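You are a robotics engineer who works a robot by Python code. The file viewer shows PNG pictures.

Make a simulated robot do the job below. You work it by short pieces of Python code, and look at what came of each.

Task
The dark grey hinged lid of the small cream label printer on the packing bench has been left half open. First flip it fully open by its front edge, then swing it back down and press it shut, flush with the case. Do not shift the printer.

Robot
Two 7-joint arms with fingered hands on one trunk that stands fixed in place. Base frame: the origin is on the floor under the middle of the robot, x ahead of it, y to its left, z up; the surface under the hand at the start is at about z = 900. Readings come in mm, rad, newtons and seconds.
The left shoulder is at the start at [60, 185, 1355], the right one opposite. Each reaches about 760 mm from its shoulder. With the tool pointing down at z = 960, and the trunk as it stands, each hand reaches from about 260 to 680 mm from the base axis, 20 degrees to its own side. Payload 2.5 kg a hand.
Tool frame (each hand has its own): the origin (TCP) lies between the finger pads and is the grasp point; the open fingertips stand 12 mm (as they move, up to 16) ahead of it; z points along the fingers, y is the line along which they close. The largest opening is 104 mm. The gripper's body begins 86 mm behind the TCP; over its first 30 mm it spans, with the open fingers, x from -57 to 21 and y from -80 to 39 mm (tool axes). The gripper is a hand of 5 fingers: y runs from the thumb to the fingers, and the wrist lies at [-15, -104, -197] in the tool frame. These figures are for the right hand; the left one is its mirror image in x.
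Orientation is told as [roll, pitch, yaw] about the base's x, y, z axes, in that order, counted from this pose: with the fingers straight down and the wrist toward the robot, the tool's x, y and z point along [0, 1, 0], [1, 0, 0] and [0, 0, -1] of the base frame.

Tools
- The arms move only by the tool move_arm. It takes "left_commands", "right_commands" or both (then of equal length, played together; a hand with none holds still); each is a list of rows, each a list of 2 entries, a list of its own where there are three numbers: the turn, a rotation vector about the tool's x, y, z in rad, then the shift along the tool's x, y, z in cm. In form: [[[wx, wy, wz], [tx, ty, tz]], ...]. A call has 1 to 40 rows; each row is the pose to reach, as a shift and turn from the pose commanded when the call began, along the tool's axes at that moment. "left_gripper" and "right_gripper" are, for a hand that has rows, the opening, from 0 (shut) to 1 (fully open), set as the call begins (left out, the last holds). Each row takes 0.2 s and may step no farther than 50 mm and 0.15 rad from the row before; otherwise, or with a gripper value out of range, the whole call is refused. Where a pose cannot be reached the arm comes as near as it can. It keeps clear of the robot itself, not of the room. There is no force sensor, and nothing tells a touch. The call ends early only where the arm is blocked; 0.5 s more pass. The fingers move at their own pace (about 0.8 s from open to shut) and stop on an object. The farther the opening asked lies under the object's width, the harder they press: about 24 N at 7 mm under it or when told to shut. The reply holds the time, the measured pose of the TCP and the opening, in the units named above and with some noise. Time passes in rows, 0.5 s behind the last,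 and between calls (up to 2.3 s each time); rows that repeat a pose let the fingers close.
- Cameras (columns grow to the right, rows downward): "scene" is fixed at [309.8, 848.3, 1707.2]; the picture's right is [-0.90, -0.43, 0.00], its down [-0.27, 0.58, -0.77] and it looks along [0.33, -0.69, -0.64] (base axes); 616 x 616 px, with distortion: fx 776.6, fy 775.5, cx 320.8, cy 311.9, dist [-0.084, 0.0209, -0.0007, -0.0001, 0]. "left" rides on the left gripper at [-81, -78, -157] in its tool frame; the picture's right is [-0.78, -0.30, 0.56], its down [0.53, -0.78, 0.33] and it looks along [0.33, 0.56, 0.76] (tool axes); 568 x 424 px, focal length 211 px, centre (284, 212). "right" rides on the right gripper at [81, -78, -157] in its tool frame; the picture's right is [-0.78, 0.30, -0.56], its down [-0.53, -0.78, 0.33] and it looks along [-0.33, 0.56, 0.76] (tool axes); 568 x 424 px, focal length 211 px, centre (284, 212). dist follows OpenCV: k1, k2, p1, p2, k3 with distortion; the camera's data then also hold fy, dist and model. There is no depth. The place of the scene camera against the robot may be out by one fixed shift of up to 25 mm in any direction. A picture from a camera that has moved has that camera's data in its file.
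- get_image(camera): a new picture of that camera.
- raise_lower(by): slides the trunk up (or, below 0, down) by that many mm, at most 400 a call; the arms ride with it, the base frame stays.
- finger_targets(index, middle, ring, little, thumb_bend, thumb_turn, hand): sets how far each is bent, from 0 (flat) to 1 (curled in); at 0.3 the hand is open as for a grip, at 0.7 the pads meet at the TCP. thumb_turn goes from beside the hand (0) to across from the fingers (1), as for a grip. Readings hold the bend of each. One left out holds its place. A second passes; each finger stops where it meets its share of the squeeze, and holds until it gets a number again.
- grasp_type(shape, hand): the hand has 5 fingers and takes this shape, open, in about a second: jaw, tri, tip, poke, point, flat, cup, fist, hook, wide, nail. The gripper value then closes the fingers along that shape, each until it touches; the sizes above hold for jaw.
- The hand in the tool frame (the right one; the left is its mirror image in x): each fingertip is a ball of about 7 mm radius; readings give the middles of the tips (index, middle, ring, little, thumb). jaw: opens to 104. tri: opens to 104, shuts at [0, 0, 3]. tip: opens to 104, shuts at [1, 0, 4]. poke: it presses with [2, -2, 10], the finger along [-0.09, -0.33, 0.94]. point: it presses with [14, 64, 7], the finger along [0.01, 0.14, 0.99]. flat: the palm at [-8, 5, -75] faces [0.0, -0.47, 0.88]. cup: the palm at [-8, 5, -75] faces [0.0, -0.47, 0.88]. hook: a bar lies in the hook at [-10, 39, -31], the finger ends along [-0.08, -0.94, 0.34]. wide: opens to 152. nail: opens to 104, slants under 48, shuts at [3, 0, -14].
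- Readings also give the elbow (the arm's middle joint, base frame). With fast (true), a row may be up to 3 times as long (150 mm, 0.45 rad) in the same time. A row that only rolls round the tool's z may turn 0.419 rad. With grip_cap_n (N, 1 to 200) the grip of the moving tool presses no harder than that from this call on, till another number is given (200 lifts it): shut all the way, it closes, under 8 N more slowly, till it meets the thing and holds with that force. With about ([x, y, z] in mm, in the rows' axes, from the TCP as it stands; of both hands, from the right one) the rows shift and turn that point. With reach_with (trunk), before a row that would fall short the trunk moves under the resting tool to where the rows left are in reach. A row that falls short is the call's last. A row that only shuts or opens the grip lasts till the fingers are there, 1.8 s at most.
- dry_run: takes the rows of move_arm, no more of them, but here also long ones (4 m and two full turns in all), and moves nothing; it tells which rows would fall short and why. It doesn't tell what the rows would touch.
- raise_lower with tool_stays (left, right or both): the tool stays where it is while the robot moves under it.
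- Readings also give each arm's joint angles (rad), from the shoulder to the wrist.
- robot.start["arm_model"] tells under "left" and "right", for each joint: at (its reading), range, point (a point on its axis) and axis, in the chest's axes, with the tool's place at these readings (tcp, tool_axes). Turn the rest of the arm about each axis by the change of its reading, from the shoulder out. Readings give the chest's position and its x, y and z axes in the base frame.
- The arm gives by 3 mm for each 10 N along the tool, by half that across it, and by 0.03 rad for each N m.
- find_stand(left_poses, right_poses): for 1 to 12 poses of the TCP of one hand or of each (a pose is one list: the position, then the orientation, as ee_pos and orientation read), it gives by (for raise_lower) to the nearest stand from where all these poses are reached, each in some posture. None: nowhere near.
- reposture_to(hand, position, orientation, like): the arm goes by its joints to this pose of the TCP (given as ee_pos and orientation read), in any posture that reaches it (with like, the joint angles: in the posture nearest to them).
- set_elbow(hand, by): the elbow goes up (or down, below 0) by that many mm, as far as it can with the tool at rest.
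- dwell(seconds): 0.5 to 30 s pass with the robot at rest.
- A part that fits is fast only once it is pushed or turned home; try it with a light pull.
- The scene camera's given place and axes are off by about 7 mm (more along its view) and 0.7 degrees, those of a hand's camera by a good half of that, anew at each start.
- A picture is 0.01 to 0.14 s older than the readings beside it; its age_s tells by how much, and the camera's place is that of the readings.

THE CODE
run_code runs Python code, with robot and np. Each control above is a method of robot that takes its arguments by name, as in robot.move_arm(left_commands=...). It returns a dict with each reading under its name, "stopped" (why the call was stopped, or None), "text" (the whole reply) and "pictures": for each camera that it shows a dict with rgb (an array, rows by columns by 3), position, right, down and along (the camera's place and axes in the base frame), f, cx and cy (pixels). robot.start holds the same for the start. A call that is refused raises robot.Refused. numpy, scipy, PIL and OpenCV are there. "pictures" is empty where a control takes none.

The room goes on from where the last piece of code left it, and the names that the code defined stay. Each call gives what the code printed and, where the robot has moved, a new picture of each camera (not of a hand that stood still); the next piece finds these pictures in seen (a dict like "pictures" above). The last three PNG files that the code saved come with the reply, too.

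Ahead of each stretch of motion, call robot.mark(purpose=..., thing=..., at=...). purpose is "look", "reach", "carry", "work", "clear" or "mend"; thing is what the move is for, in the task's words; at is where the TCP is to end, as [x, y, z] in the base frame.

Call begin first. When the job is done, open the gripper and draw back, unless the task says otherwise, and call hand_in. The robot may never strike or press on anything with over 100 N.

Request:
begin()

```text
The code runs in /workdir/runs/start0.
clock: 0.0
left_ee_pos: [311.1, 447.0, 1246.6]
left_orientation: [-0.001, -0.001, -0.002]
left_grip_width: 103.5
left_shape: jaw
left_bend: [0.3, 0.3, 0.3, 0.3, 0.3, 0.97]
left_fingertips: [[-5.7, 57.6, 2.7], [11.0, 59.1, 4.2], [27.6, 59.6, -0.5], [43.6, 57.0, -20.1], [0.2, -59.3, 2.5]]
left_joint angles: [-0.606, 1.138, 1.306, 1.979, 1.461, -1.648, -0.012]
left_elbow: [10.2, 437.5, 1274.3]
right_ee_pos: [441.1, 40.4, 1264.6]
right_orientation: [0.0, 0.0, -0.002]
right_grip_width: 103.5
right_shape: jaw
right_bend: [0.3, 0.3, 0.3, 0.3, 0.3, 0.97]
right_fingertips: [[5.6, 57.7, 3.4], [-11.3, 59.1, 4.4], [-28.6, 58.5, 0.1], [-42.9, 57.9, -18.8], [0.6, -59.1, 1.9]]
right_joint angles: [1.831, 0.248, -1.454, 1.785, -1.932, 1.665, -1.642]
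right_elbow: [319.1, -230.9, 1426.0]
trunk travel left (down, up): [-750.0, 190.0]
chest position: [0.6, 0.5, 1355.5]
chest axes: [[1.0, -0.0002, 0.0], [0.0002, 1.0, 0.0], [0.0, 0.0, 1.0]]
at 0 s; pictures: scene, right, left
```

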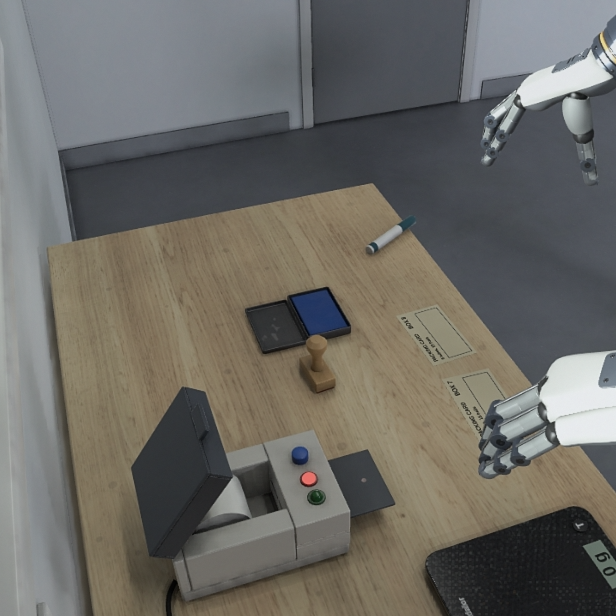

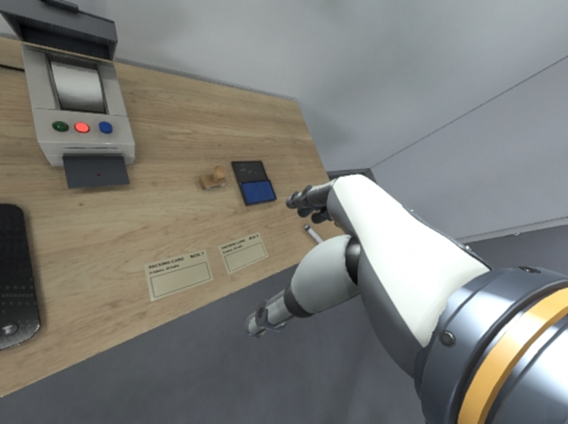

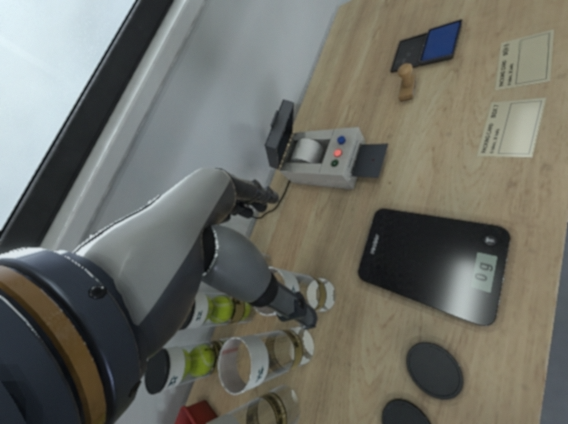

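```python
from PIL import Image
import pprint
S=robot.start
print(S.keys())
for k,p in S['pictures'].items():
    print(k,{a:b for a,b in p.items() if a!='rgb'})
pprint.pprint(S['arm_model'])
def crop(p,box,s,name):
    im=Image.fromarray(p['rgb']).crop(box); im=im.resize((im.width*s,im.height*s),Image.LANCZOS); im.save(name)
P0=S['pictures']
crop(P0['scene'],(110,370,410,616),4,'a.png')
crop(P0['right'],(0,0,160,200),6,'b.png')
crop(P0['left'],(250,80,400,220),7,'c.png')
```

```text
dict_keys(['stopped', 'text', 'clock', 'left_ee_pos', 'left_orientation', 'left_grip_width', 'left_shape', 'left_bend', 'left_fingertips', 'left_joint angles', 'left_elbow', 'right_ee_pos', 'right_orientation', 'right_grip_width', 'right_shape', 'right_bend', 'right_fingertips', 'right_joint angles', 'right_elbow', 'trunk travel left (down, up)', 'chest position', 'chest axes', 'pictures', 'arm_model'])
scene {'position': array([ 309.8,  848.3, 1707.2]), 'right': array([-0.9032, -0.4292,  0.    ]), 'down': array([-0.2748,  0.5783, -0.7681]), 'along': array([ 0.3297, -0.6938, -0.6403]), 'f': 776.6, 'cx': 320.8, 'cy': 311.9, 'fy': 775.5, 'dist': array([-0.084 ,  0.0209, -0.0007, -0.0001,  0.    ]), 'model': 'radial', 'age_s': 0.035}
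right {'position': array([ 363.5,  121.8, 1422.7]), 'right': array([ 0.2952, -0.778 ,  0.5546]), 'down': array([-0.7775, -0.5329, -0.3339]), 'along': array([ 0.5554, -0.3326, -0.7622]), 'f': 210.8, 'cx': 284.0, 'cy': 212.0, 'age_s': 0.055}
left {'position': array([ 232.1,  364.5, 1402.4]), 'right': array([-0.2974, -0.7749, -0.5578]), 'down': array([-0.7752,  0.5369, -0.3328]), 'along': array([ 0.5574,  0.3335, -0.7604]), 'f': 210.8, 'cx': 284.0, 'cy': 212.0, 'age_s': 0.041}
{'left': {'at': [-0.60511,
                 1.13778,
                 1.3062,
                 1.97938,
                 1.46049,
                 -1.64829,
                 -0.01204],
          'axis': [[0.0, -1.0, 0.0],
                   [0.8225, 0.0, -0.5688],
                   [0.2387, -0.9077, 0.3451],
                   [0.6588, -0.1097, -0.7443],
                   [-0.7495, -0.0111, -0.6619],
                   [0.0085, -0.9999, 0.0071],
                   [-0.6019, 0.0006, 0.7986]],
          'point': [[60.0, 126.2, 0.0],
                    [60.0, 185.0, 0.0],
                    [40.7, 258.5, -28.0],
                    [9.8, 438.2, -81.7],
                    [73.5, 459.0, -28.5],
                    [206.0, 460.9, 88.5],
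                    [239.1, 460.9, 44.6]],
          'range': [[-1.15192, 2.96706],
                    [-0.40143, 2.56563],
                    [-2.56563, 2.56563],
                    [0.03491, 2.51327],
                    [-2.86234, 2.86234],
                    [-2.00713, 2.00713],
                    [-3.00197, 3.00197]],
          'slides': [False, False, False, False, False, False, False],
          'tcp': [310.4, 445.9, -108.7],
          'tool_axes': [[0.001, 1.0, 0.0001],
                        [1.0, -0.001, 0.0001],
                        [0.0001, 0.0001, -1.0]]},
 'right': {'at': [1.83102,
                  0.24853,
                  -1.45368,
                  1.7853,
                  -1.93225,
                  1.66522,
                  -1.64235],
           'axis': [[0.0, -1.0, 0.0],
                    [0.2574, 0.0, -0.9663],
                    [0.9366, -0.2461, 0.2494],
                    [-0.2834, -0.1132, 0.9523],
                    [0.0019, 0.9929, 0.1186],
                    [-0.7968, 0.0732, -0.5997],
                    [0.6013, -0.0006, -0.799]],
           'point': [[60.0, -126.2, 0.0],
                     [60.0, -185.0, 0.0],
                     [135.9, -204.9, 20.2],
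                     [317.0, -232.2, 70.9],
                     [336.3, -150.3, 86.4],
                     [336.7, 25.3, 107.3],
                     [369.8, 25.2, 63.4]],
           'range': [[-1.15192, 2.96706],
                     [-0.40143, 2.56563],
                     [-2.56563, 2.56563],
                     [0.03491, 2.51327],
                     [-2.86234, 2.86234],
                     [-2.00713, 2.00713],
                     [-3.00197, 3.00197]],
           'slides': [False, False, False, False, False, False, False],
           'tcp': [441.0, 40.2, -90.0],
           'tool_axes': [[0.0017, 1.0, 0.0005],
                         [1.0, -0.0017, -0.0006],
                         [-0.0006, 0.0005, -1.0]]}}
at 0 s; pictures: a.png, b.png, c.png
```

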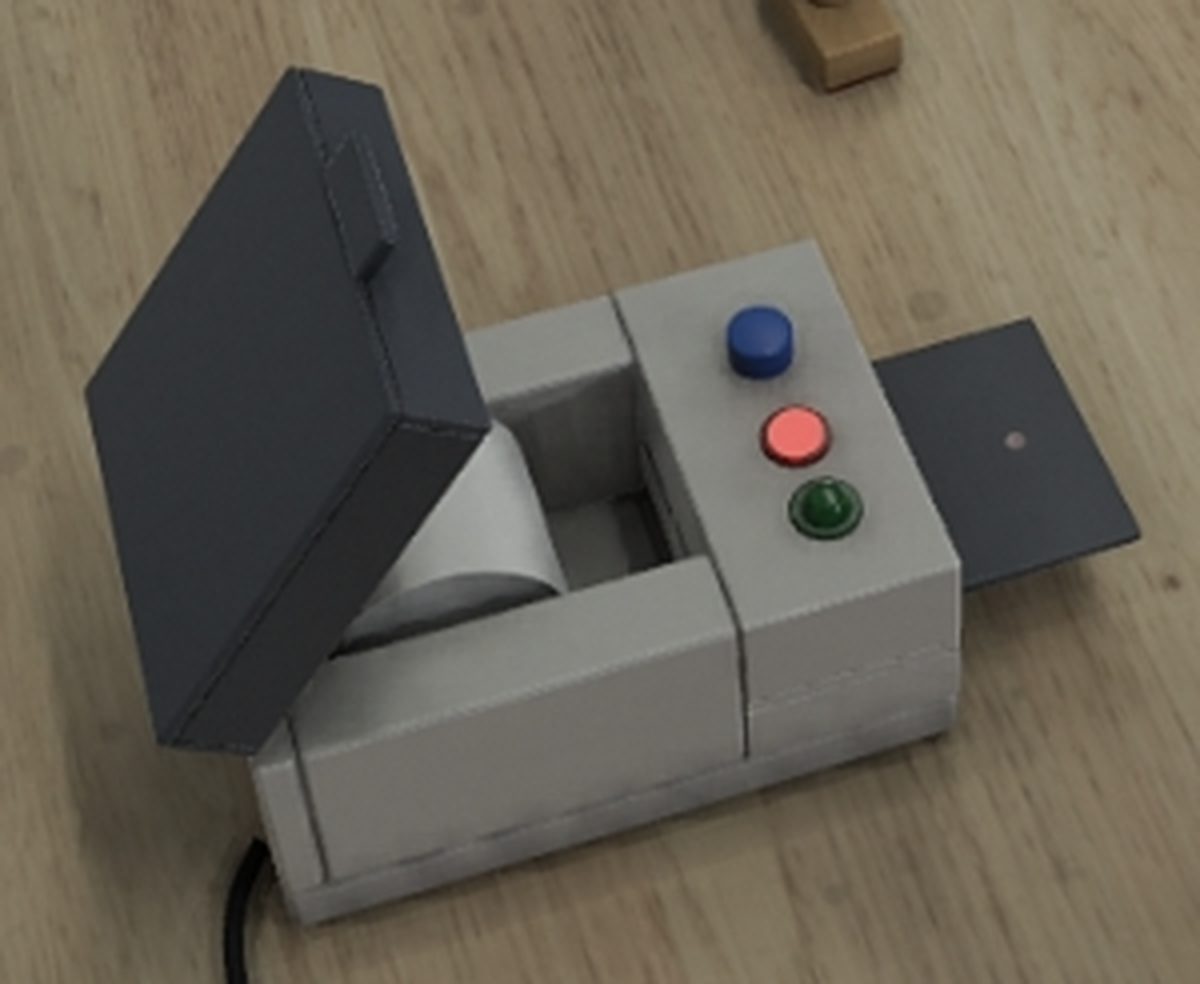

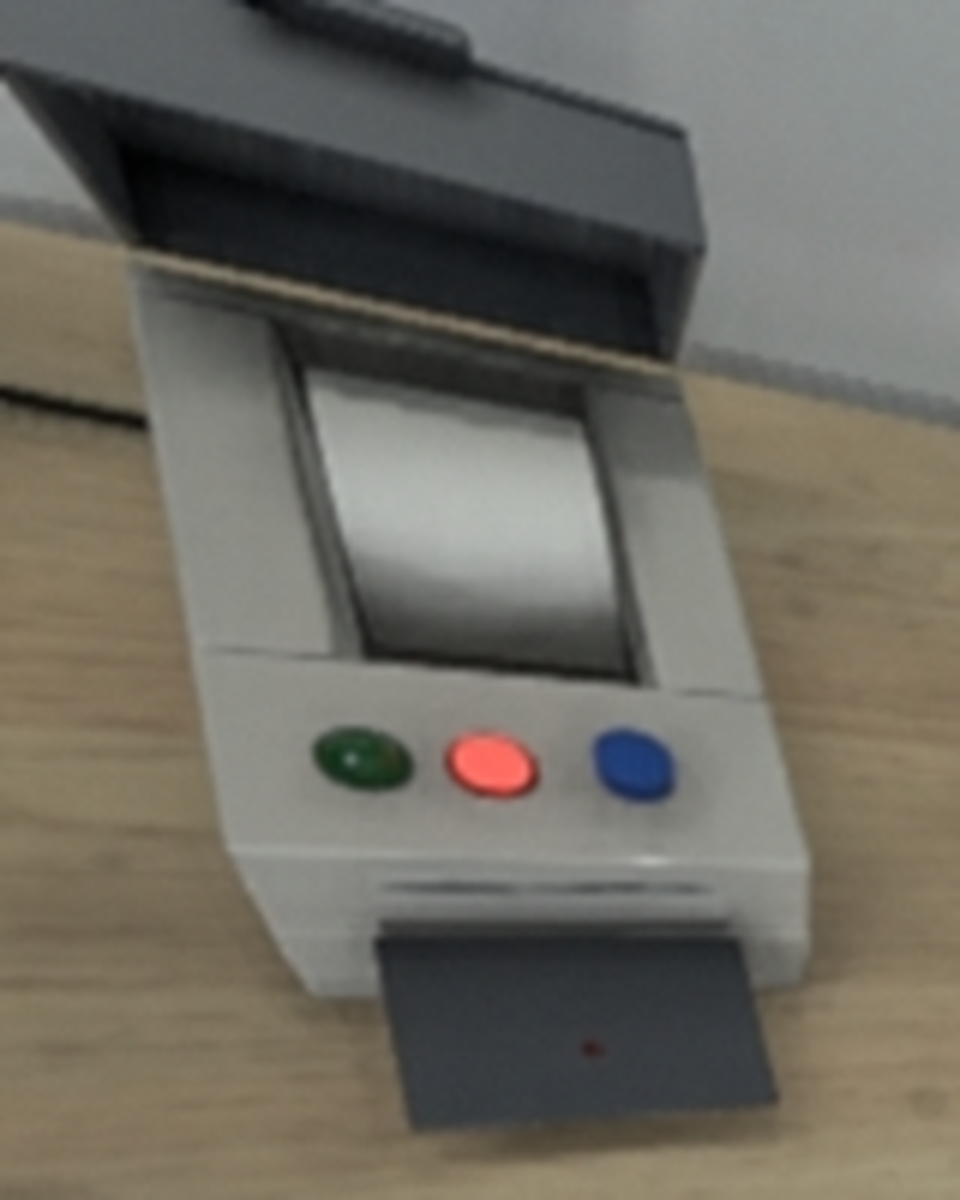

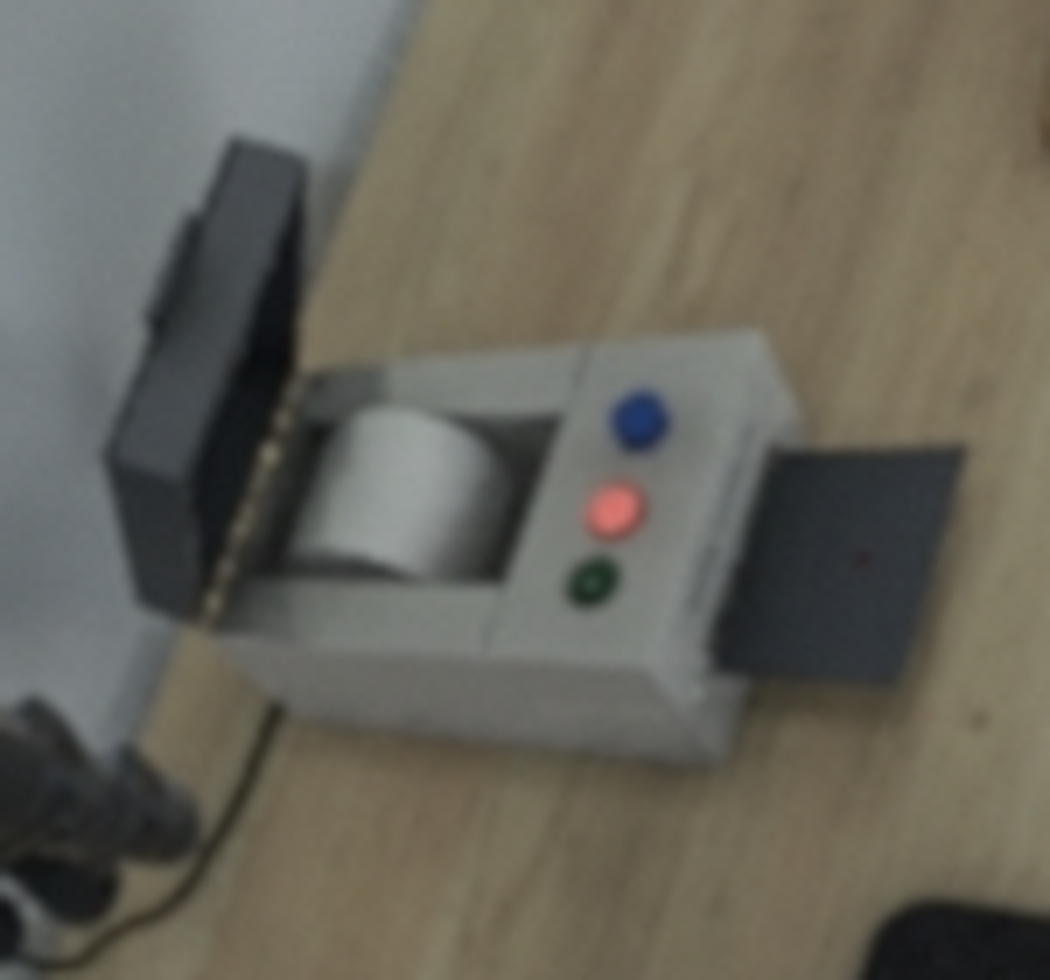

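```python
import cv2
from scipy.optimize import least_squares
from scipy.spatial.transform import Rotation as Rot
np.set_printoptions(precision=2,suppress=True,linewidth=160)
def camR(p): return np.array([p['right'],p['down'],p['along']])
def proj(p,X,corr=None):
    X=np.atleast_2d(X).astype(float)
    R=camR(p); c=np.array(p['position'],float)
    if corr is not None:
        R=Rot.from_rotvec(corr[3:6]).as_matrix()@R; c=c+corr[:3]
    q=(X-c)@R.T
    x=q[:,0]/q[:,2]; y=q[:,1]/q[:,2]
    if 'dist' in p:
        k1,k2,p1,p2,k3=p['dist']; r2=x*x+y*y
        d=1+k1*r2+k2*r2*r2+k3*r2**3
        x,y=x*d+2*p1*x*y+p2*(r2+2*x*x), y*d+p1*(r2+2*y*y)+2*p2*x*y
    return np.c_[p['f']*x+p['cx'],p.get('fy',p['f'])*y+p['cy']]
def un(c,uv):
    o={'scene':(110,370,4),'right':(0,0,6),'left':(250,80,7)}[c]
    return np.array([uv[0]/o[2]+o[0]-0.5,uv[1]/o[2]+o[1]-0.5])
obs={
'red':dict(scene=(796,435),right=(492,765),left=(614,511)),
'blue':dict(scene=(760,333),right=(634,765),left=(640,420)),
'green':dict(scene=(826,505),right=(362,758),left=(594,582)),
'dot':dict(scene=(1015,440),right=(592,1048),left=(862,558)),
'trayR':dict(scene=(1030,318),right=(778,1103),left=(966,447)),
'trayL':dict(scene=(1140,537),right=(412,1131),left=(893,685)),
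'cTFR':dict(scene=(812,240),right=(808,860),left=(757,330)),
'cTFL':dict(scene=(958,563),right=(228,848),left=(655,662)),
'cBFL':dict(scene=(950,732),right=(312,995),left=(725,762)),
'lTFR':dict(scene=(294,68),right=(686,132),left=(236,137)),
'lBFR':dict(scene=(381,88),right=(705,248),left=(305,160)),
'lTFL':dict(scene=(398,420),left=(106,455)),
'lBFL':dict(scene=(490,430),left=(186,482)),
'lTBL':dict(scene=(160,745),left=(138,602)),
'lBBL':dict(scene=(255,755),left=(200,622),right=(135,245)),
'cTBL':dict(scene=(255,765),right=(130,265),left=(213,635)),
'cBBL':dict(scene=(305,922),left=(283,705)),
'seamL':dict(scene=(742,628),right=(195,650),left=(485,650)),
'seamR':dict(scene=(612,294),right=(768,695),left=(588,347)),
}
names=list(obs); cams=['scene','right','left']
def res(x):
    C={c:x[6*i:6*i+6] for i,c in enumerate(cams)}
    X=x[18:].reshape(-1,3); r=[]
    for n,Xn in zip(names,X):
        for c,uv in obs[n].items():
            r+=list((proj(P0[c],Xn,C[c])[0]-un(c,uv))/0.6)
    r+=list(C['scene'][:3]/14)+list(C['scene'][3:]/0.01)
    for c in ['right','left']: r+=list(C[c][:3]/3)+list(C[c][3:]/0.006)
    return np.array(r)
x0=np.r_[np.zeros(18),np.tile([600,250,950],len(names))]
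s=least_squares(res,x0,x_scale='jac')
print(s.cost); print(s.x[:18].reshape(3,6)*[1,1,1,57.3,57.3,57.3])
PT=dict(zip(names,s.x[18:].reshape(-1,3)))
for n in names: print(n,PT[n])
CC={c:s.x[6*i:6*i+6] for i,c in enumerate(cams)}
```

```text
23.664439721058972
[[13.99  1.67 -8.43 -0.16  0.57 -0.5 ]
 [ 1.86  0.87 -1.61 -0.03 -0.22 -0.14]
 [-2.5  -0.95  2.    0.3  -0.18 -0.06]]
red [585.63 356.25 989.05]
blue [608.5  332.12 995.49]
green [566.72 374.99 989.12]
dot [540.53 300.38 946.41]
trayR [555.47 253.51 945.04]
trayL [493.87 315.93 943.4 ]
cTFR [615.48 285.44 986.66]
cTFL [526.14 375.08 986.21]
cBFL [527.28 376.59 904.8 ]
lTFR [ 716.66  387.71 1110.56]
lBFR [ 700.79  372.58 1095.9 ]
lTFL [ 629.05  476.72 1110.32]
lBFL [ 614.85  460.06 1094.56]
lTBL [ 682.24  527.95 1007.24]
lBBL [667.2  511.56 990.26]
cTBL [666.45 512.26 985.42]
cBBL [658.17 517.63 923.1 ]
seamL [570.89 419.17 985.85]
seamR [660.68 329.94 986.23]
at 0 s; pictures: none, as the robot has not moved
```

```python
crop(P0['left'],(0,0,568,424),2,'a.png')
crop(P0['right'],(0,0,568,424),2,'b.png')
crop(P0['scene'],(0,0,616,616),2,'c.png')
def ray(p,uv,corr=None):
    R=camR(p); c=np.array(p['position'],float)
    if corr is not None:
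        R=Rot.from_rotvec(corr[3:6]).as_matrix()@R; c=c+corr[:3]
    K=np.array([[p['f'],0,p['cx']],[0,p.get('fy',p['f']),p['cy']],[0,0,1.]])
    q=cv2.undistortPoints(np.array([[uv]],float),K,np.array(p.get('dist',np.zeros(5)),float))[0,0]
    d=R.T@np.r_[q,1]; return c,d/np.linalg.norm(d)
def onz(p,uv,z,corr=None):
    c,d=ray(p,uv,corr); return c+d*(z-c[2])/d[2]
for uv in [(48,247),(373,183),(93,610),(612,490),(60,150),(290,128)]:
    print(uv,onz(P0['scene'],uv,903,CC['scene']),onz(P0['scene'],uv,0,CC['scene']))
for uv in [(298,100),(0,37),(115,60)]:
    print('r',uv,onz(P0['right'],uv,903,CC['right']))
```

```text
(48, 247) [1278.94   28.08  903.  ] [2362.8  -904.56    0.  ]
(373, 183) [ 826.99 -422.58  903.  ] [ 1397.99 -1866.61     0.  ]
(93, 610) [753.13 565.63 903.  ] [1240.31  242.97    0.  ]
(612, 490) [259.38 153.92 903.  ] [ 186.29 -635.93    0.  ]
(60, 150) [1510.71 -277.14  903.  ] [ 2857.56 -1556.13     0.  ]
(290, 128) [1092.37 -572.62  903.  ] [ 1964.51 -2186.92     0.  ]
r (298, 100) [1306.87   23.11  903.  ]
r (0, 37) [706.35 608.23 903.  ]
r (115, 60) [840.58 483.52 903.  ]
at 0 s; pictures: a.png, b.png, c.png
```

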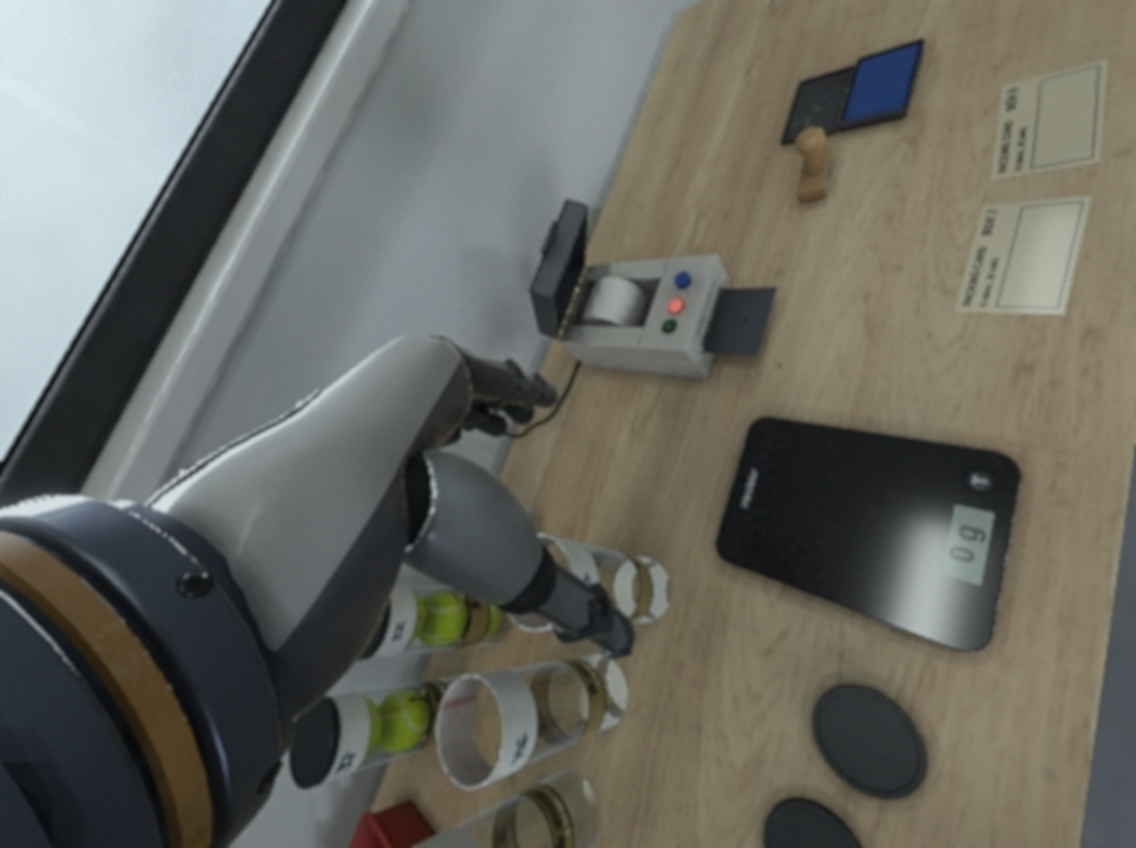

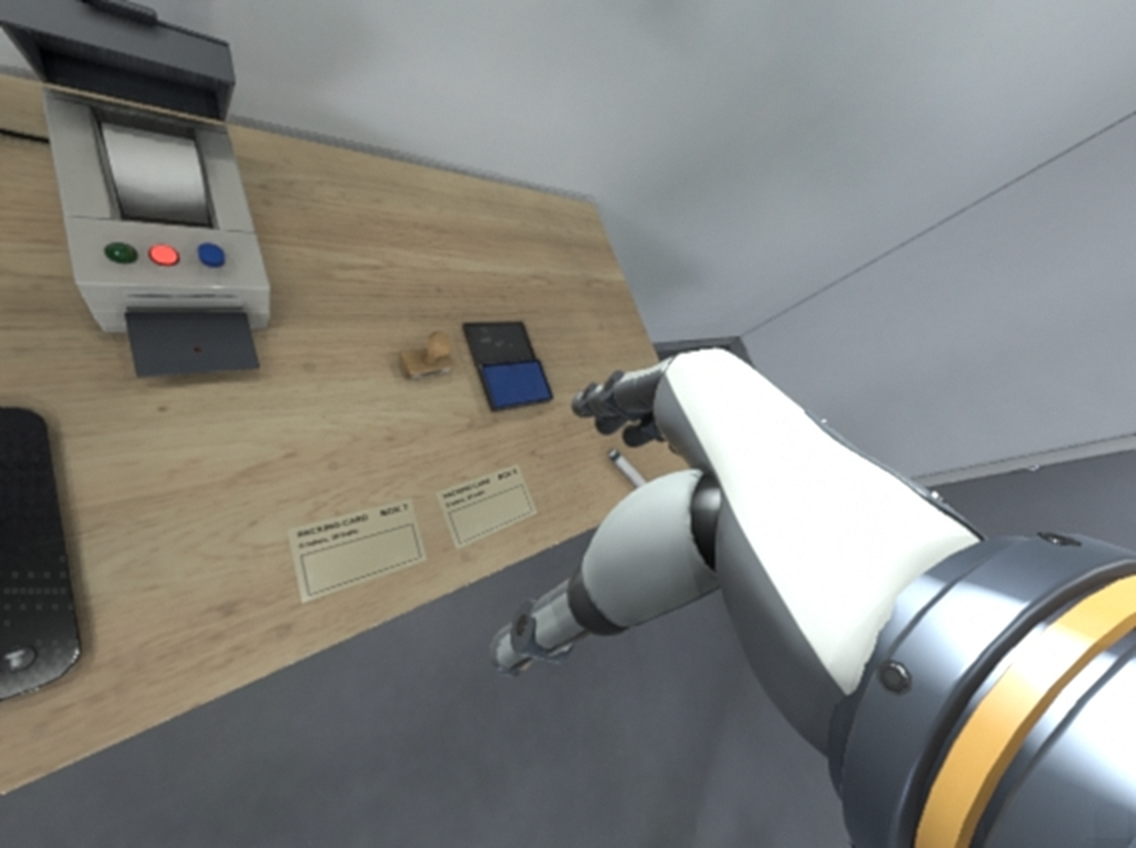

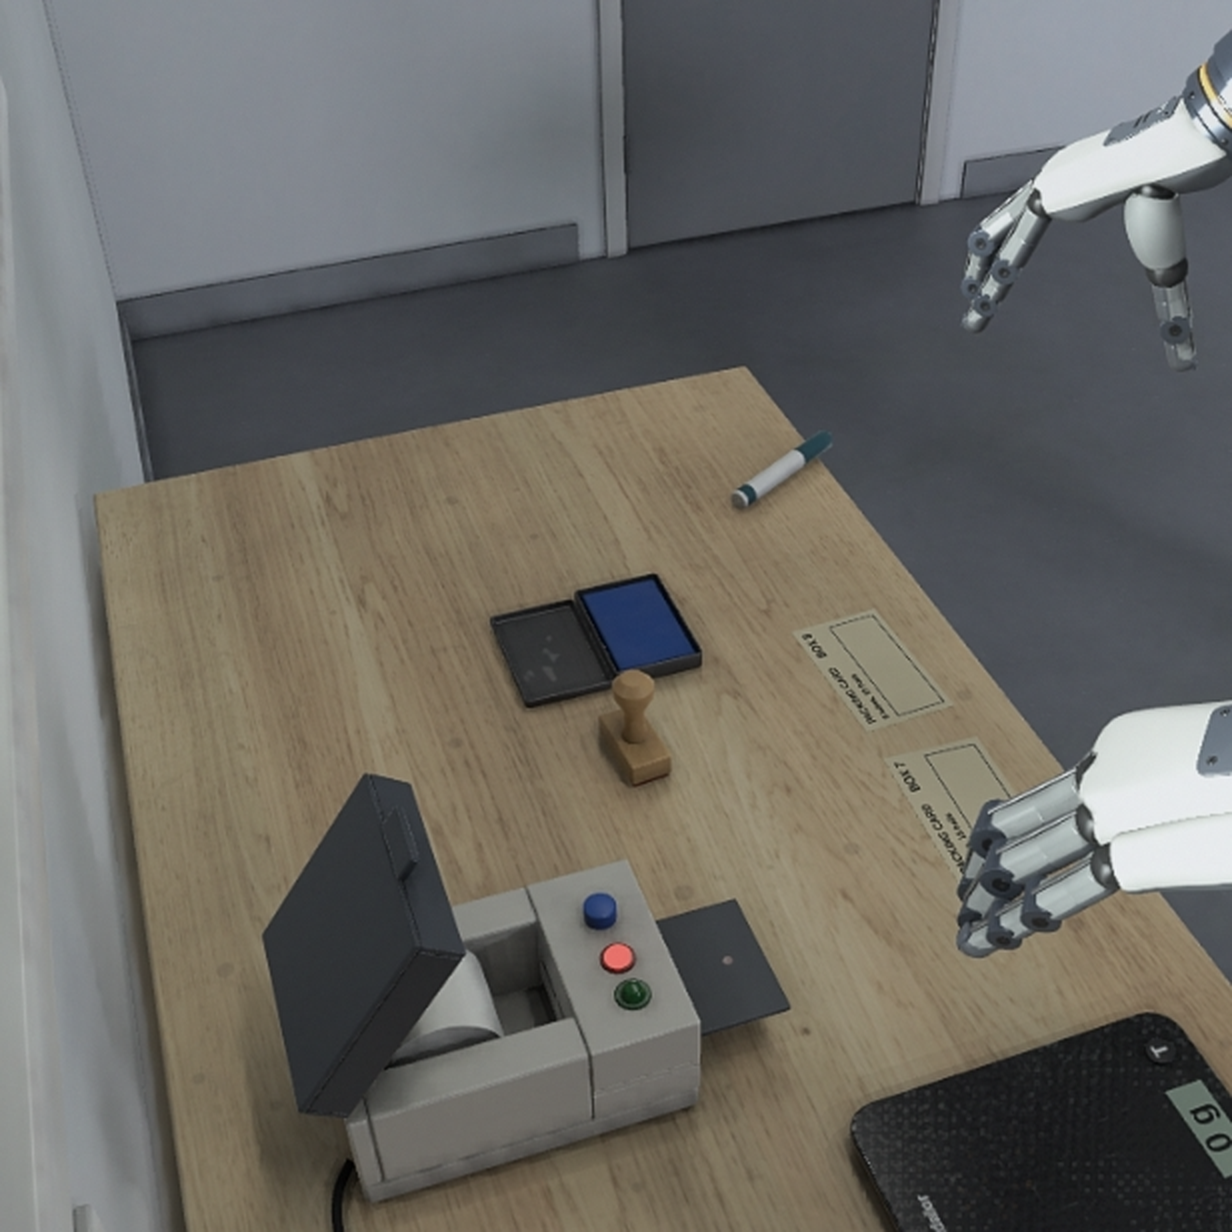

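```python
R0=np.array([[0,1,0],[1,0,0],[0,0,-1.]]).T
def o2R(o): return Rot.from_euler('xyz',o).as_matrix()@R0
def R2o(R): return Rot.from_matrix(R@R0.T).as_euler('xyz')
def tips(r,h):
    return np.array(r[h+'_ee_pos'])+np.array(r[h+'_fingertips'])@o2R(r[h+'_orientation']).T
from PIL import ImageDraw
def overlay(p,box,s,name,pts=[],lines=[],corr=None,gain=1.0):
    a=p['rgb']
    if gain!=1.0: a=(255*(a/255.)**(1/gain)).astype(np.uint8)
    im=Image.fromarray(a).crop(box); im=im.resize((im.width*s,im.height*s),Image.BICUBIC)
    d=ImageDraw.Draw(im)
    f=lambda X:(proj(p,X,corr)+0.5-box[:2])*s
    for X in pts:
        u,v=f(X)[0]; d.ellipse([u-3,v-3,u+3,v+3],outline=(255,0,0))
    for A,B in lines:
        q=f(np.array([A,B])); d.line([tuple(q[0]),tuple(q[1])],fill=(0,255,0))
    im.save(name)
overlay(P0['scene'],(466,10,616,200),6,'a.png',pts=tips(S,'right'),corr=CC['scene'])
overlay(P0['scene'],(466,340,616,490),6,'b.png',pts=tips(S,'left'),corr=CC['scene'])
overlay(P0['scene'],(170,380,250,490),10,'c.png',gain=1.8)
for uv in [(640,590),(610,690),(560,810),(470,615),(420,710),(485,730),(545,580)]:
    print(uv,onz(P0['left'],(uv[0]/2,uv[1]/2),903,CC['left']))
```

```text
(640, 590) [328.54 572.85 903.  ]
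(610, 690) [245.16 654.11 903.  ]
(560, 810) [156.36 762.86 903.  ]
(470, 615) [402.3  847.96 903.  ]
(420, 710) [312.07 977.81 903.  ]
(485, 730) [256.01 855.28 903.  ]
(545, 580) [394.4  700.41 903.  ]
at 0 s; pictures: a.png, b.png, c.png
```

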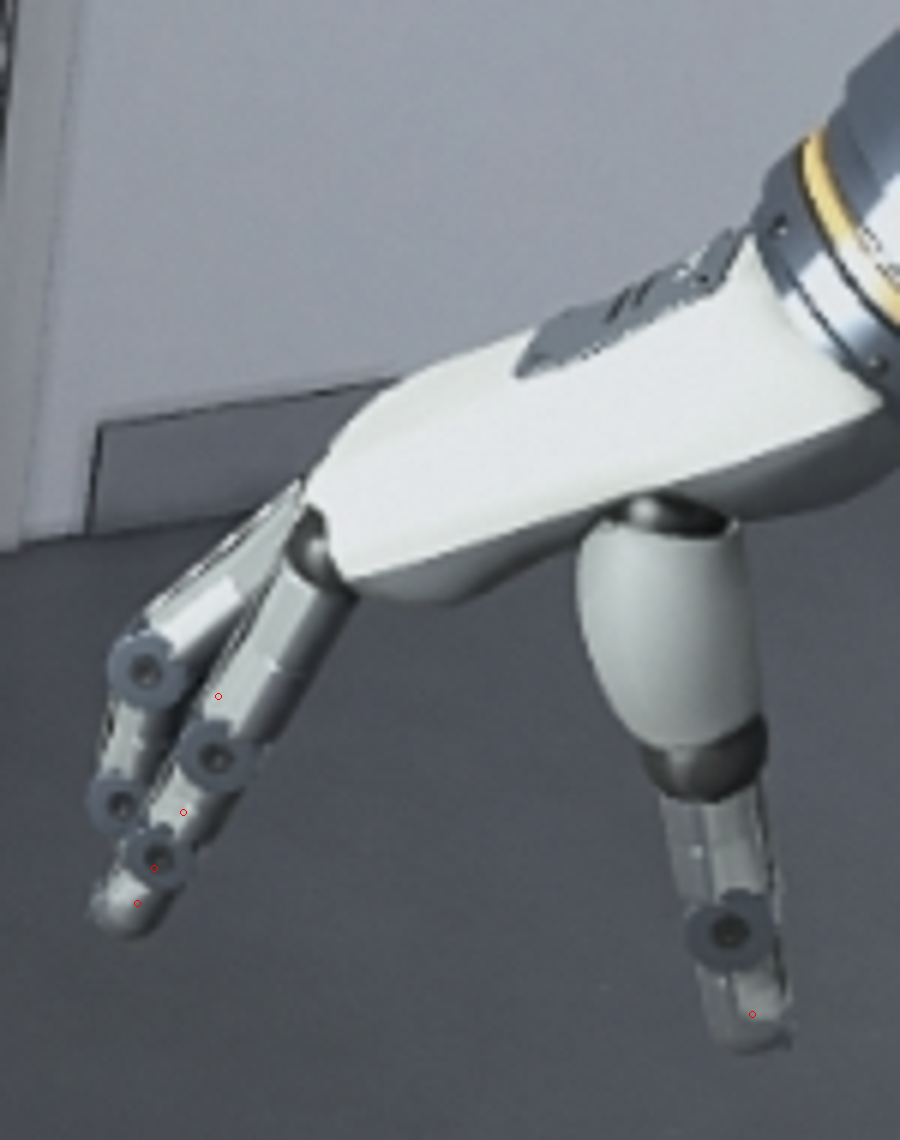

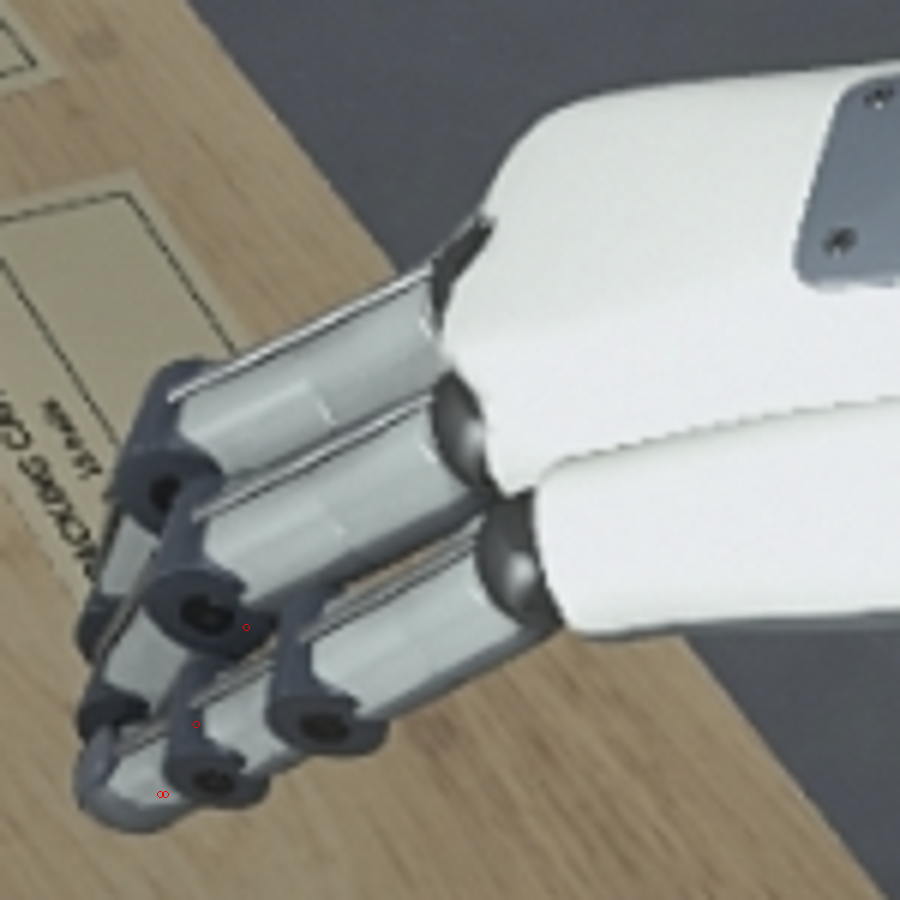

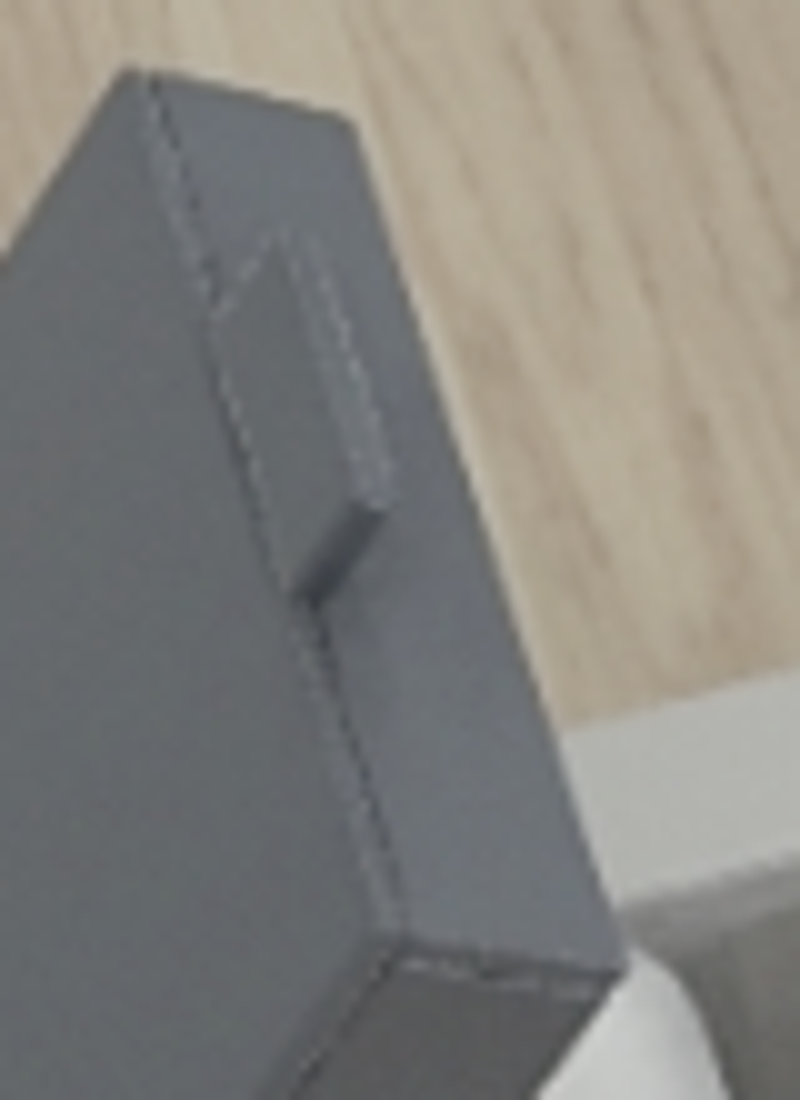

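```python
def tipc(p,uv,box,s): return np.array([uv[0]/s+box[0]-0.5,uv[1]/s+box[1]-0.5])
fix=[('scene',tips(S,'right')[0],tipc(0,(128,903),(466,10),6)),
     ('scene',tips(S,'right')[4],tipc(0,(746,1012),(466,10),6)),
     ('scene',tips(S,'left')[3],tipc(0,(128,788),(466,340),6))]
keys=['hx','hy','hz','yaw','W','L','T','th','tp','tw','tt','uf','zt','zb','us']
g0=np.array([712,467,989,45,63,128,27,55,12,20,4,-197,986,903,-133.])
def frame(g):
    a=np.radians(g['yaw']); U=np.array([np.cos(a),np.sin(a),0]); Wv=np.array([-np.sin(a),np.cos(a),0]); return np.array([g['hx'],g['hy'],g['hz']]),U,Wv
Z=np.array([0,0,1.])
def lidpt(g,s_,n,w,th=None):
    H,U,Wv=frame(g); t=np.radians(g['th'] if th is None else th)
    return H+s_*(-np.cos(t)*U+np.sin(t)*Z)+n*(np.sin(t)*U+np.cos(t)*Z)+w*Wv
def casept(g,u,w,z):
    H,U,Wv=frame(g); X=H+u*U+w*Wv; X[2]=z; return X
def model(g):
    W,L,T=g['W'],g['L'],g['T']
    return {'lTFR':lidpt(g,L,T,-W),'lBFR':lidpt(g,L,0,-W),'lTFL':lidpt(g,L,T,W),'lBFL':lidpt(g,L,0,W),'lTBL':lidpt(g,0,T,W),'lBBL':lidpt(g,0,0,W),'lTBR':lidpt(g,0,T,-W),
    'cTFR':casept(g,g['uf'],-W,g['zt']),'cTFL':casept(g,g['uf'],W,g['zt']),'cBFL':casept(g,g['uf'],W,g['zb']),'cTBL':casept(g,0,W,g['zt']),'cBBL':casept(g,0,W,g['zb']),
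    'seamL':casept(g,g['us'],W,g['zt']),'seamR':casept(g,g['us'],-W,g['zt']),
    'tabRt':lidpt(g,L+g['tp'],T,-g['tw']),'tabLt':lidpt(g,L+g['tp'],T,g['tw']),'tabLb':lidpt(g,L+g['tp'],T-g['tt'],g['tw']),'tabR0':lidpt(g,L,T,-g['tw']),'tabL0':lidpt(g,L,T,g['tw'])}
O={n:{c:un(c,uv) for c,uv in d.items()} for n,d in obs.items()}
del O['cBBL']['left']
O['lTBR']={'scene':un('scene',(85,392))}
t10=lambda uv:tipc(0,uv,(170,380),10)
for n,uv in dict(tabRt=(280,228),tabLt=(358,503),tabLb=(390,510),tabR0=(212,318),tabL0=(290,600)).items(): O[n]={'scene':t10(uv)}
O['lTFR']['scene']=t10((127,66));O['lBFR']['scene']=t10((352,120));O['lTFL']['scene']=t10((380,942));O['lBFL']['scene']=t10((628,972))
free=['red','blue','green','dot','trayR','trayL']
def res(x):
    C={c:x[6*i:6*i+6] for i,c in enumerate(cams)}
    g=dict(zip(keys,x[18:18+len(keys)])); M=model(g); M.update(zip(free,x[18+len(keys):].reshape(-1,3))); r=[]
    for n in O:
        for c,uv in O[n].items(): r+=list((proj(P0[c],M[n],C[c])[0]-uv)/0.6)
    for c,X,uv in fix: r+=list((proj(P0[c],X,C[c])[0]-uv)/1.5)
    r+=list(C['scene'][:3]/14)+list(C['scene'][3:]/0.01)
    for c in ['right','left']: r+=list(C[c][:3]/3)+list(C[c][3:]/0.006)
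    return np.array(r)
s=least_squares(res,np.r_[np.zeros(18),g0,np.array([PT[n] for n in free]).ravel()],x_scale='jac',loss='soft_l1')
print(s.cost); print(s.x[:18].reshape(3,6)*[1,1,1,57.3,57.3,57.3])
G=dict(zip(keys,s.x[18:])); sd=np.sqrt(np.diag(np.linalg.inv(s.jac.T@s.jac)))[18:]
for k,e in zip(keys,sd): print(k,round(G[k],1),round(e,1))
CC={c:s.x[6*i:6*i+6] for i,c in enumerate(cams)}
FP=dict(zip(free,s.x[18+len(keys):].reshape(-1,3))); print(FP)
print(res(s.x)[-24:-18]*1.5)
def boxl(f,a,b,c):
    V=[[ [f(i,j,k) for k in c] for j in b] for i in a]; E=[]
    for i in (0,1):
        for j in (0,1):
            E+=[(V[0][i][j],V[1][i][j]),(V[i][0][j],V[i][1][j]),(V[i][j][0],V[i][j][1])]
    return E
def lidlines(g,th=None):
    f=lambda a,b,c:lidpt(g,a,b,c,th)
    return boxl(f,(0,g['L']),(0,g['T']),(-g['W'],g['W']))+boxl(f,(g['L'],g['L']+g['tp']),(g['T']-g['tt'],g['T']),(-g['tw'],g['tw']))
def caselines(g): return boxl(lambda a,b,c:casept(g,a,b,c),(g['uf'],0),(-g['W'],g['W']),(g['zb'],g['zt']))
overlay(P0['scene'],(110,370,410,616),4,'a.png',lines=lidlines(G)+caselines(G),corr=CC['scene'],gain=1.5)
overlay(P0['right'],(230,160,350,350),5,'b.png',pts=tips(S,'right'),corr=CC['right'],gain=1.5)
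overlay(P0['left'],(210,160,330,350),5,'c.png',pts=tips(S,'left'),corr=CC['left'],gain=1.5)
# finger joints of the right hand, in tool y,z
Rr=o2R(S['right_orientation']); pr=np.array(S['right_ee_pos'])
for nm,uv,xt in [('iMCP',(325,545),16),('iPIP',(215,757),16),('iDIP',(157,857),14),('itip',(128,903),6),('mPIP',(146,668),-1),('mDIP',(119,803),-3)]:
    c,d=ray(P0['scene'],tipc(0,uv,(466,10),6),CC['scene']); c=Rr.T@(c-pr); d=Rr.T@d
    print(nm,c+d*(xt-c[0])/d[0])
```

```text
35.07047768178942
[[  7.23  -0.93 -12.13  -0.34   0.86  -0.41]
 [  1.24   0.16  -0.93  -0.11   0.1   -0.05]
 [ -4.98  -0.01   1.64   0.15  -0.13  -0.  ]]
hx 704.8 3.6
hy 467.9 2.4
hz 994.1 4.1
yaw 44.8 0.2
W 62.3 0.5
L 126.8 1.7
T 27.3 0.5
th 54.9 0.3
tp 15.4 0.7
tw 19.7 0.5
tt 3.2 0.8
uf -193.7 1.8
zt 989.5 4.1
zb 910.0 5.2
us -131.5 1.3
{'red': array([581.82, 356.87, 992.16]), 'blue': array([604.7 , 332.93, 998.52]), 'green': array([562.94, 375.48, 992.28]), 'dot': array([537.25, 301.26, 949.9 ]), 'trayR': array([552.32, 254.65, 948.48]), 'trayL': array([490.79, 316.59, 946.93])}
[-0.03 -0.31 -0.33 -0.    0.4   0.24]
iMCP [ 16.    28.11 -79.91]
iPIP [ 16.    42.55 -35.14]
iDIP [ 14.    51.33 -11.53]
itip [ 6.   57.54  3.59]
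mPIP [ -1.    61.45 -41.81]
mDIP [ -3.    63.84 -12.2 ]
at 0 s; pictures: a.png, b.png, c.png
```

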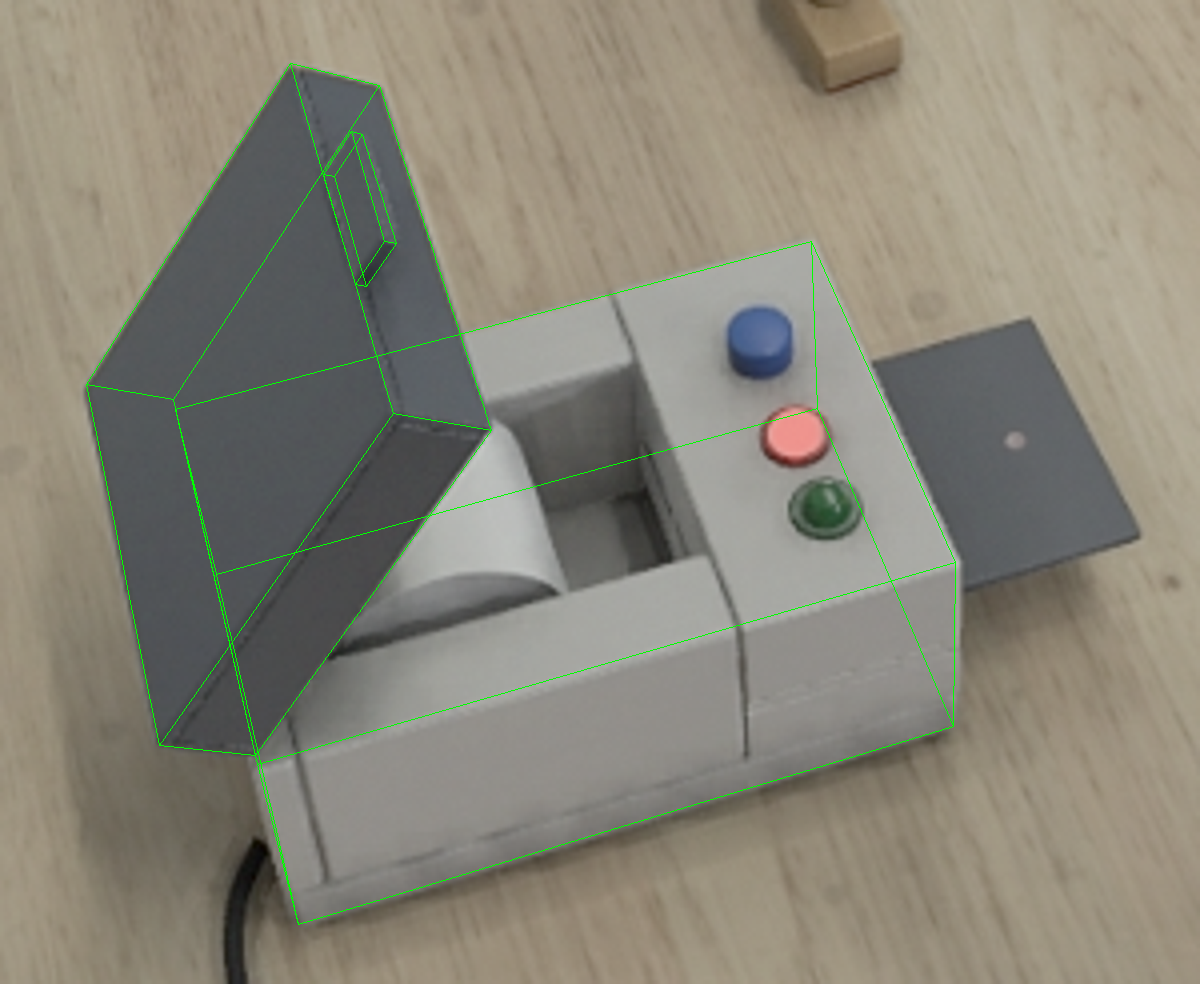

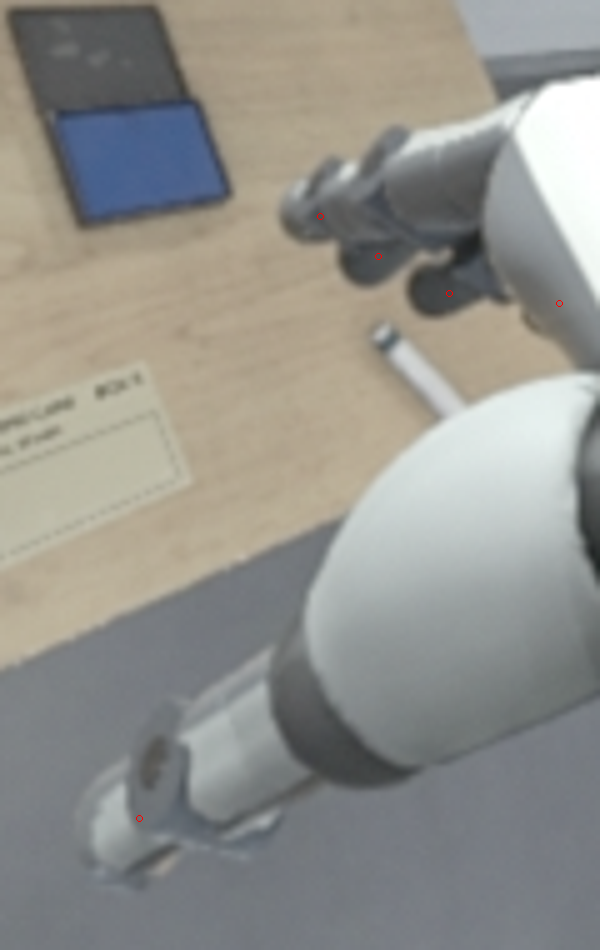

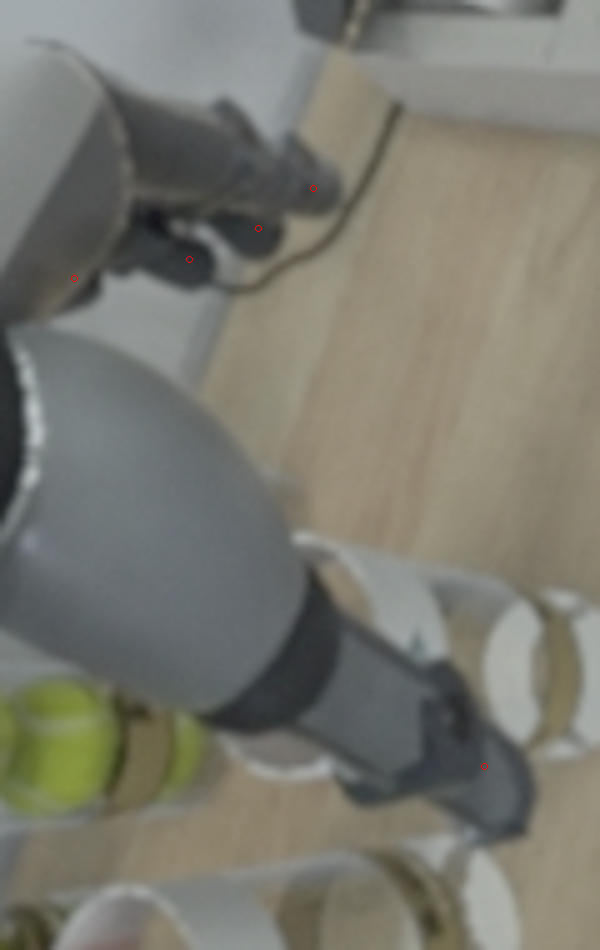

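```python
AM=S['arm_model']['left']; AX=np.array(AM['axis']); AX/=np.linalg.norm(AX,axis=1)[:,None]; AP=np.array(AM['point']); Q0=np.array(AM['at']); RG=np.array(AM['range'])
TA=np.array(AM['tool_axes']).T
def fk(q,chest):
    R=np.eye(3); t=np.zeros(3); pts=[]
    for i in range(7):
        pts.append(R@AP[i]+t+chest)
        Ri=Rot.from_rotvec(AX[i]*(q[i]-Q0[i])).as_matrix()
        t=t+R@(AP[i]-Ri@AP[i]); R=R@Ri
    return R@np.array(AM['tcp'])+t+chest,R@TA,np.array(pts)
ch=np.array(S['chest position'])
for e in [0.035,0.1,0.2,0.3,0.4,0.5,0.6,0.8]:
    q=Q0.copy(); q[3]=e; p,R,pts=fk(q,ch); print(e,np.linalg.norm(pts[5]-pts[1]))
p,R,pts=fk(Q0,ch); print('wrist in tool',R.T@(pts[5]-p),R.T@(pts[6]-p))
def handR(yaw,dep,roll=0):
    # dep: depression of the line wrist->fingertip (39 deg from tool z) below the level
    return Rot.from_euler('ZYX',[yaw,dep,roll],degrees=True).as_matrix()@Rot.from_euler('y',-51,degrees=True).as_matrix()@R0
print(handR(0,0)@np.array([0,163,201.]))
mid=np.array([11,59,4.])
for d in [700,740,760,770,780,790]:
    for dep in [8]:
        a=np.radians(27); T=np.array([60+d*np.cos(a),185+d*np.sin(a),1112]); R=handR(27,dep); p=T-R@mid
        try: r=robot.find_stand(left_poses=[list(map(float,p))+list(map(float,R2o(R)))]); print(d,dep,r['text'] if isinstance(r,dict) else r)
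        except Exception as e: print(d,'ERR',e)
```

```text
0.035 530.5868073065263
0.1 531.3043966046621
0.2 531.312969608397
0.3 529.9940101638904
0.4 527.3508185310122
0.5 523.3900085303213
0.6 518.1214912156253
0.8 503.7173102668317
wrist in tool [  14.92 -104.4  -197.21] [  14.94  -71.3  -153.31]
[258.79   0.     0.18]
700 8 by: -200.0
740 8 by: -200.0
760 8 by: -200.0
770 8 by: None
780 8 by: None
790 8 by: None
at 0 s; pictures: scene
```

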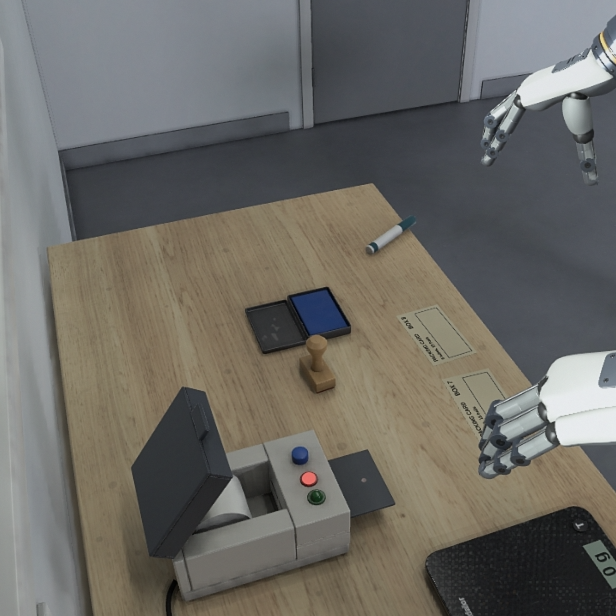

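```python
def rows_from(p0,Rc,poses):
    return [[Rot.from_matrix(Rc.T@R).as_rotvec().tolist(),(Rc.T@(p-p0)/10).tolist()] for p,R in poses]
pL=np.array(S['left_ee_pos']); RL=o2R(S['left_orientation'])
a=np.radians(27); poses=[]
ds=[600,700,740,750,760,765,770,775,780,785,790,795]
for d in ds:
    T=np.array([60+d*np.cos(a),185+d*np.sin(a),1112+200]); R=handR(27,4); poses.append((T-R@mid,R))
r=robot.dry_run(left_commands=rows_from(pL,RL,poses)); print(r['text'] if isinstance(r,dict) else r)
```

```text
left hand would fall short: row 12 (row 12: the arm is stretched; short by 5.0 mm and 0.0 rad; no clear posture reaches the last pose from here; with reach_with the robot looks for a place from which the rows are in reach)
left fingertips at the last pose, as now bent (base frame): [[774.0, 529.0, 1311.0], [768.0, 545.0, 1311.0], [758.0, 559.0, 1315.0], [737.0, 565.0, 1326.0], [700.0, 498.0, 1226.0]]
at 0 s; pictures: scene
```

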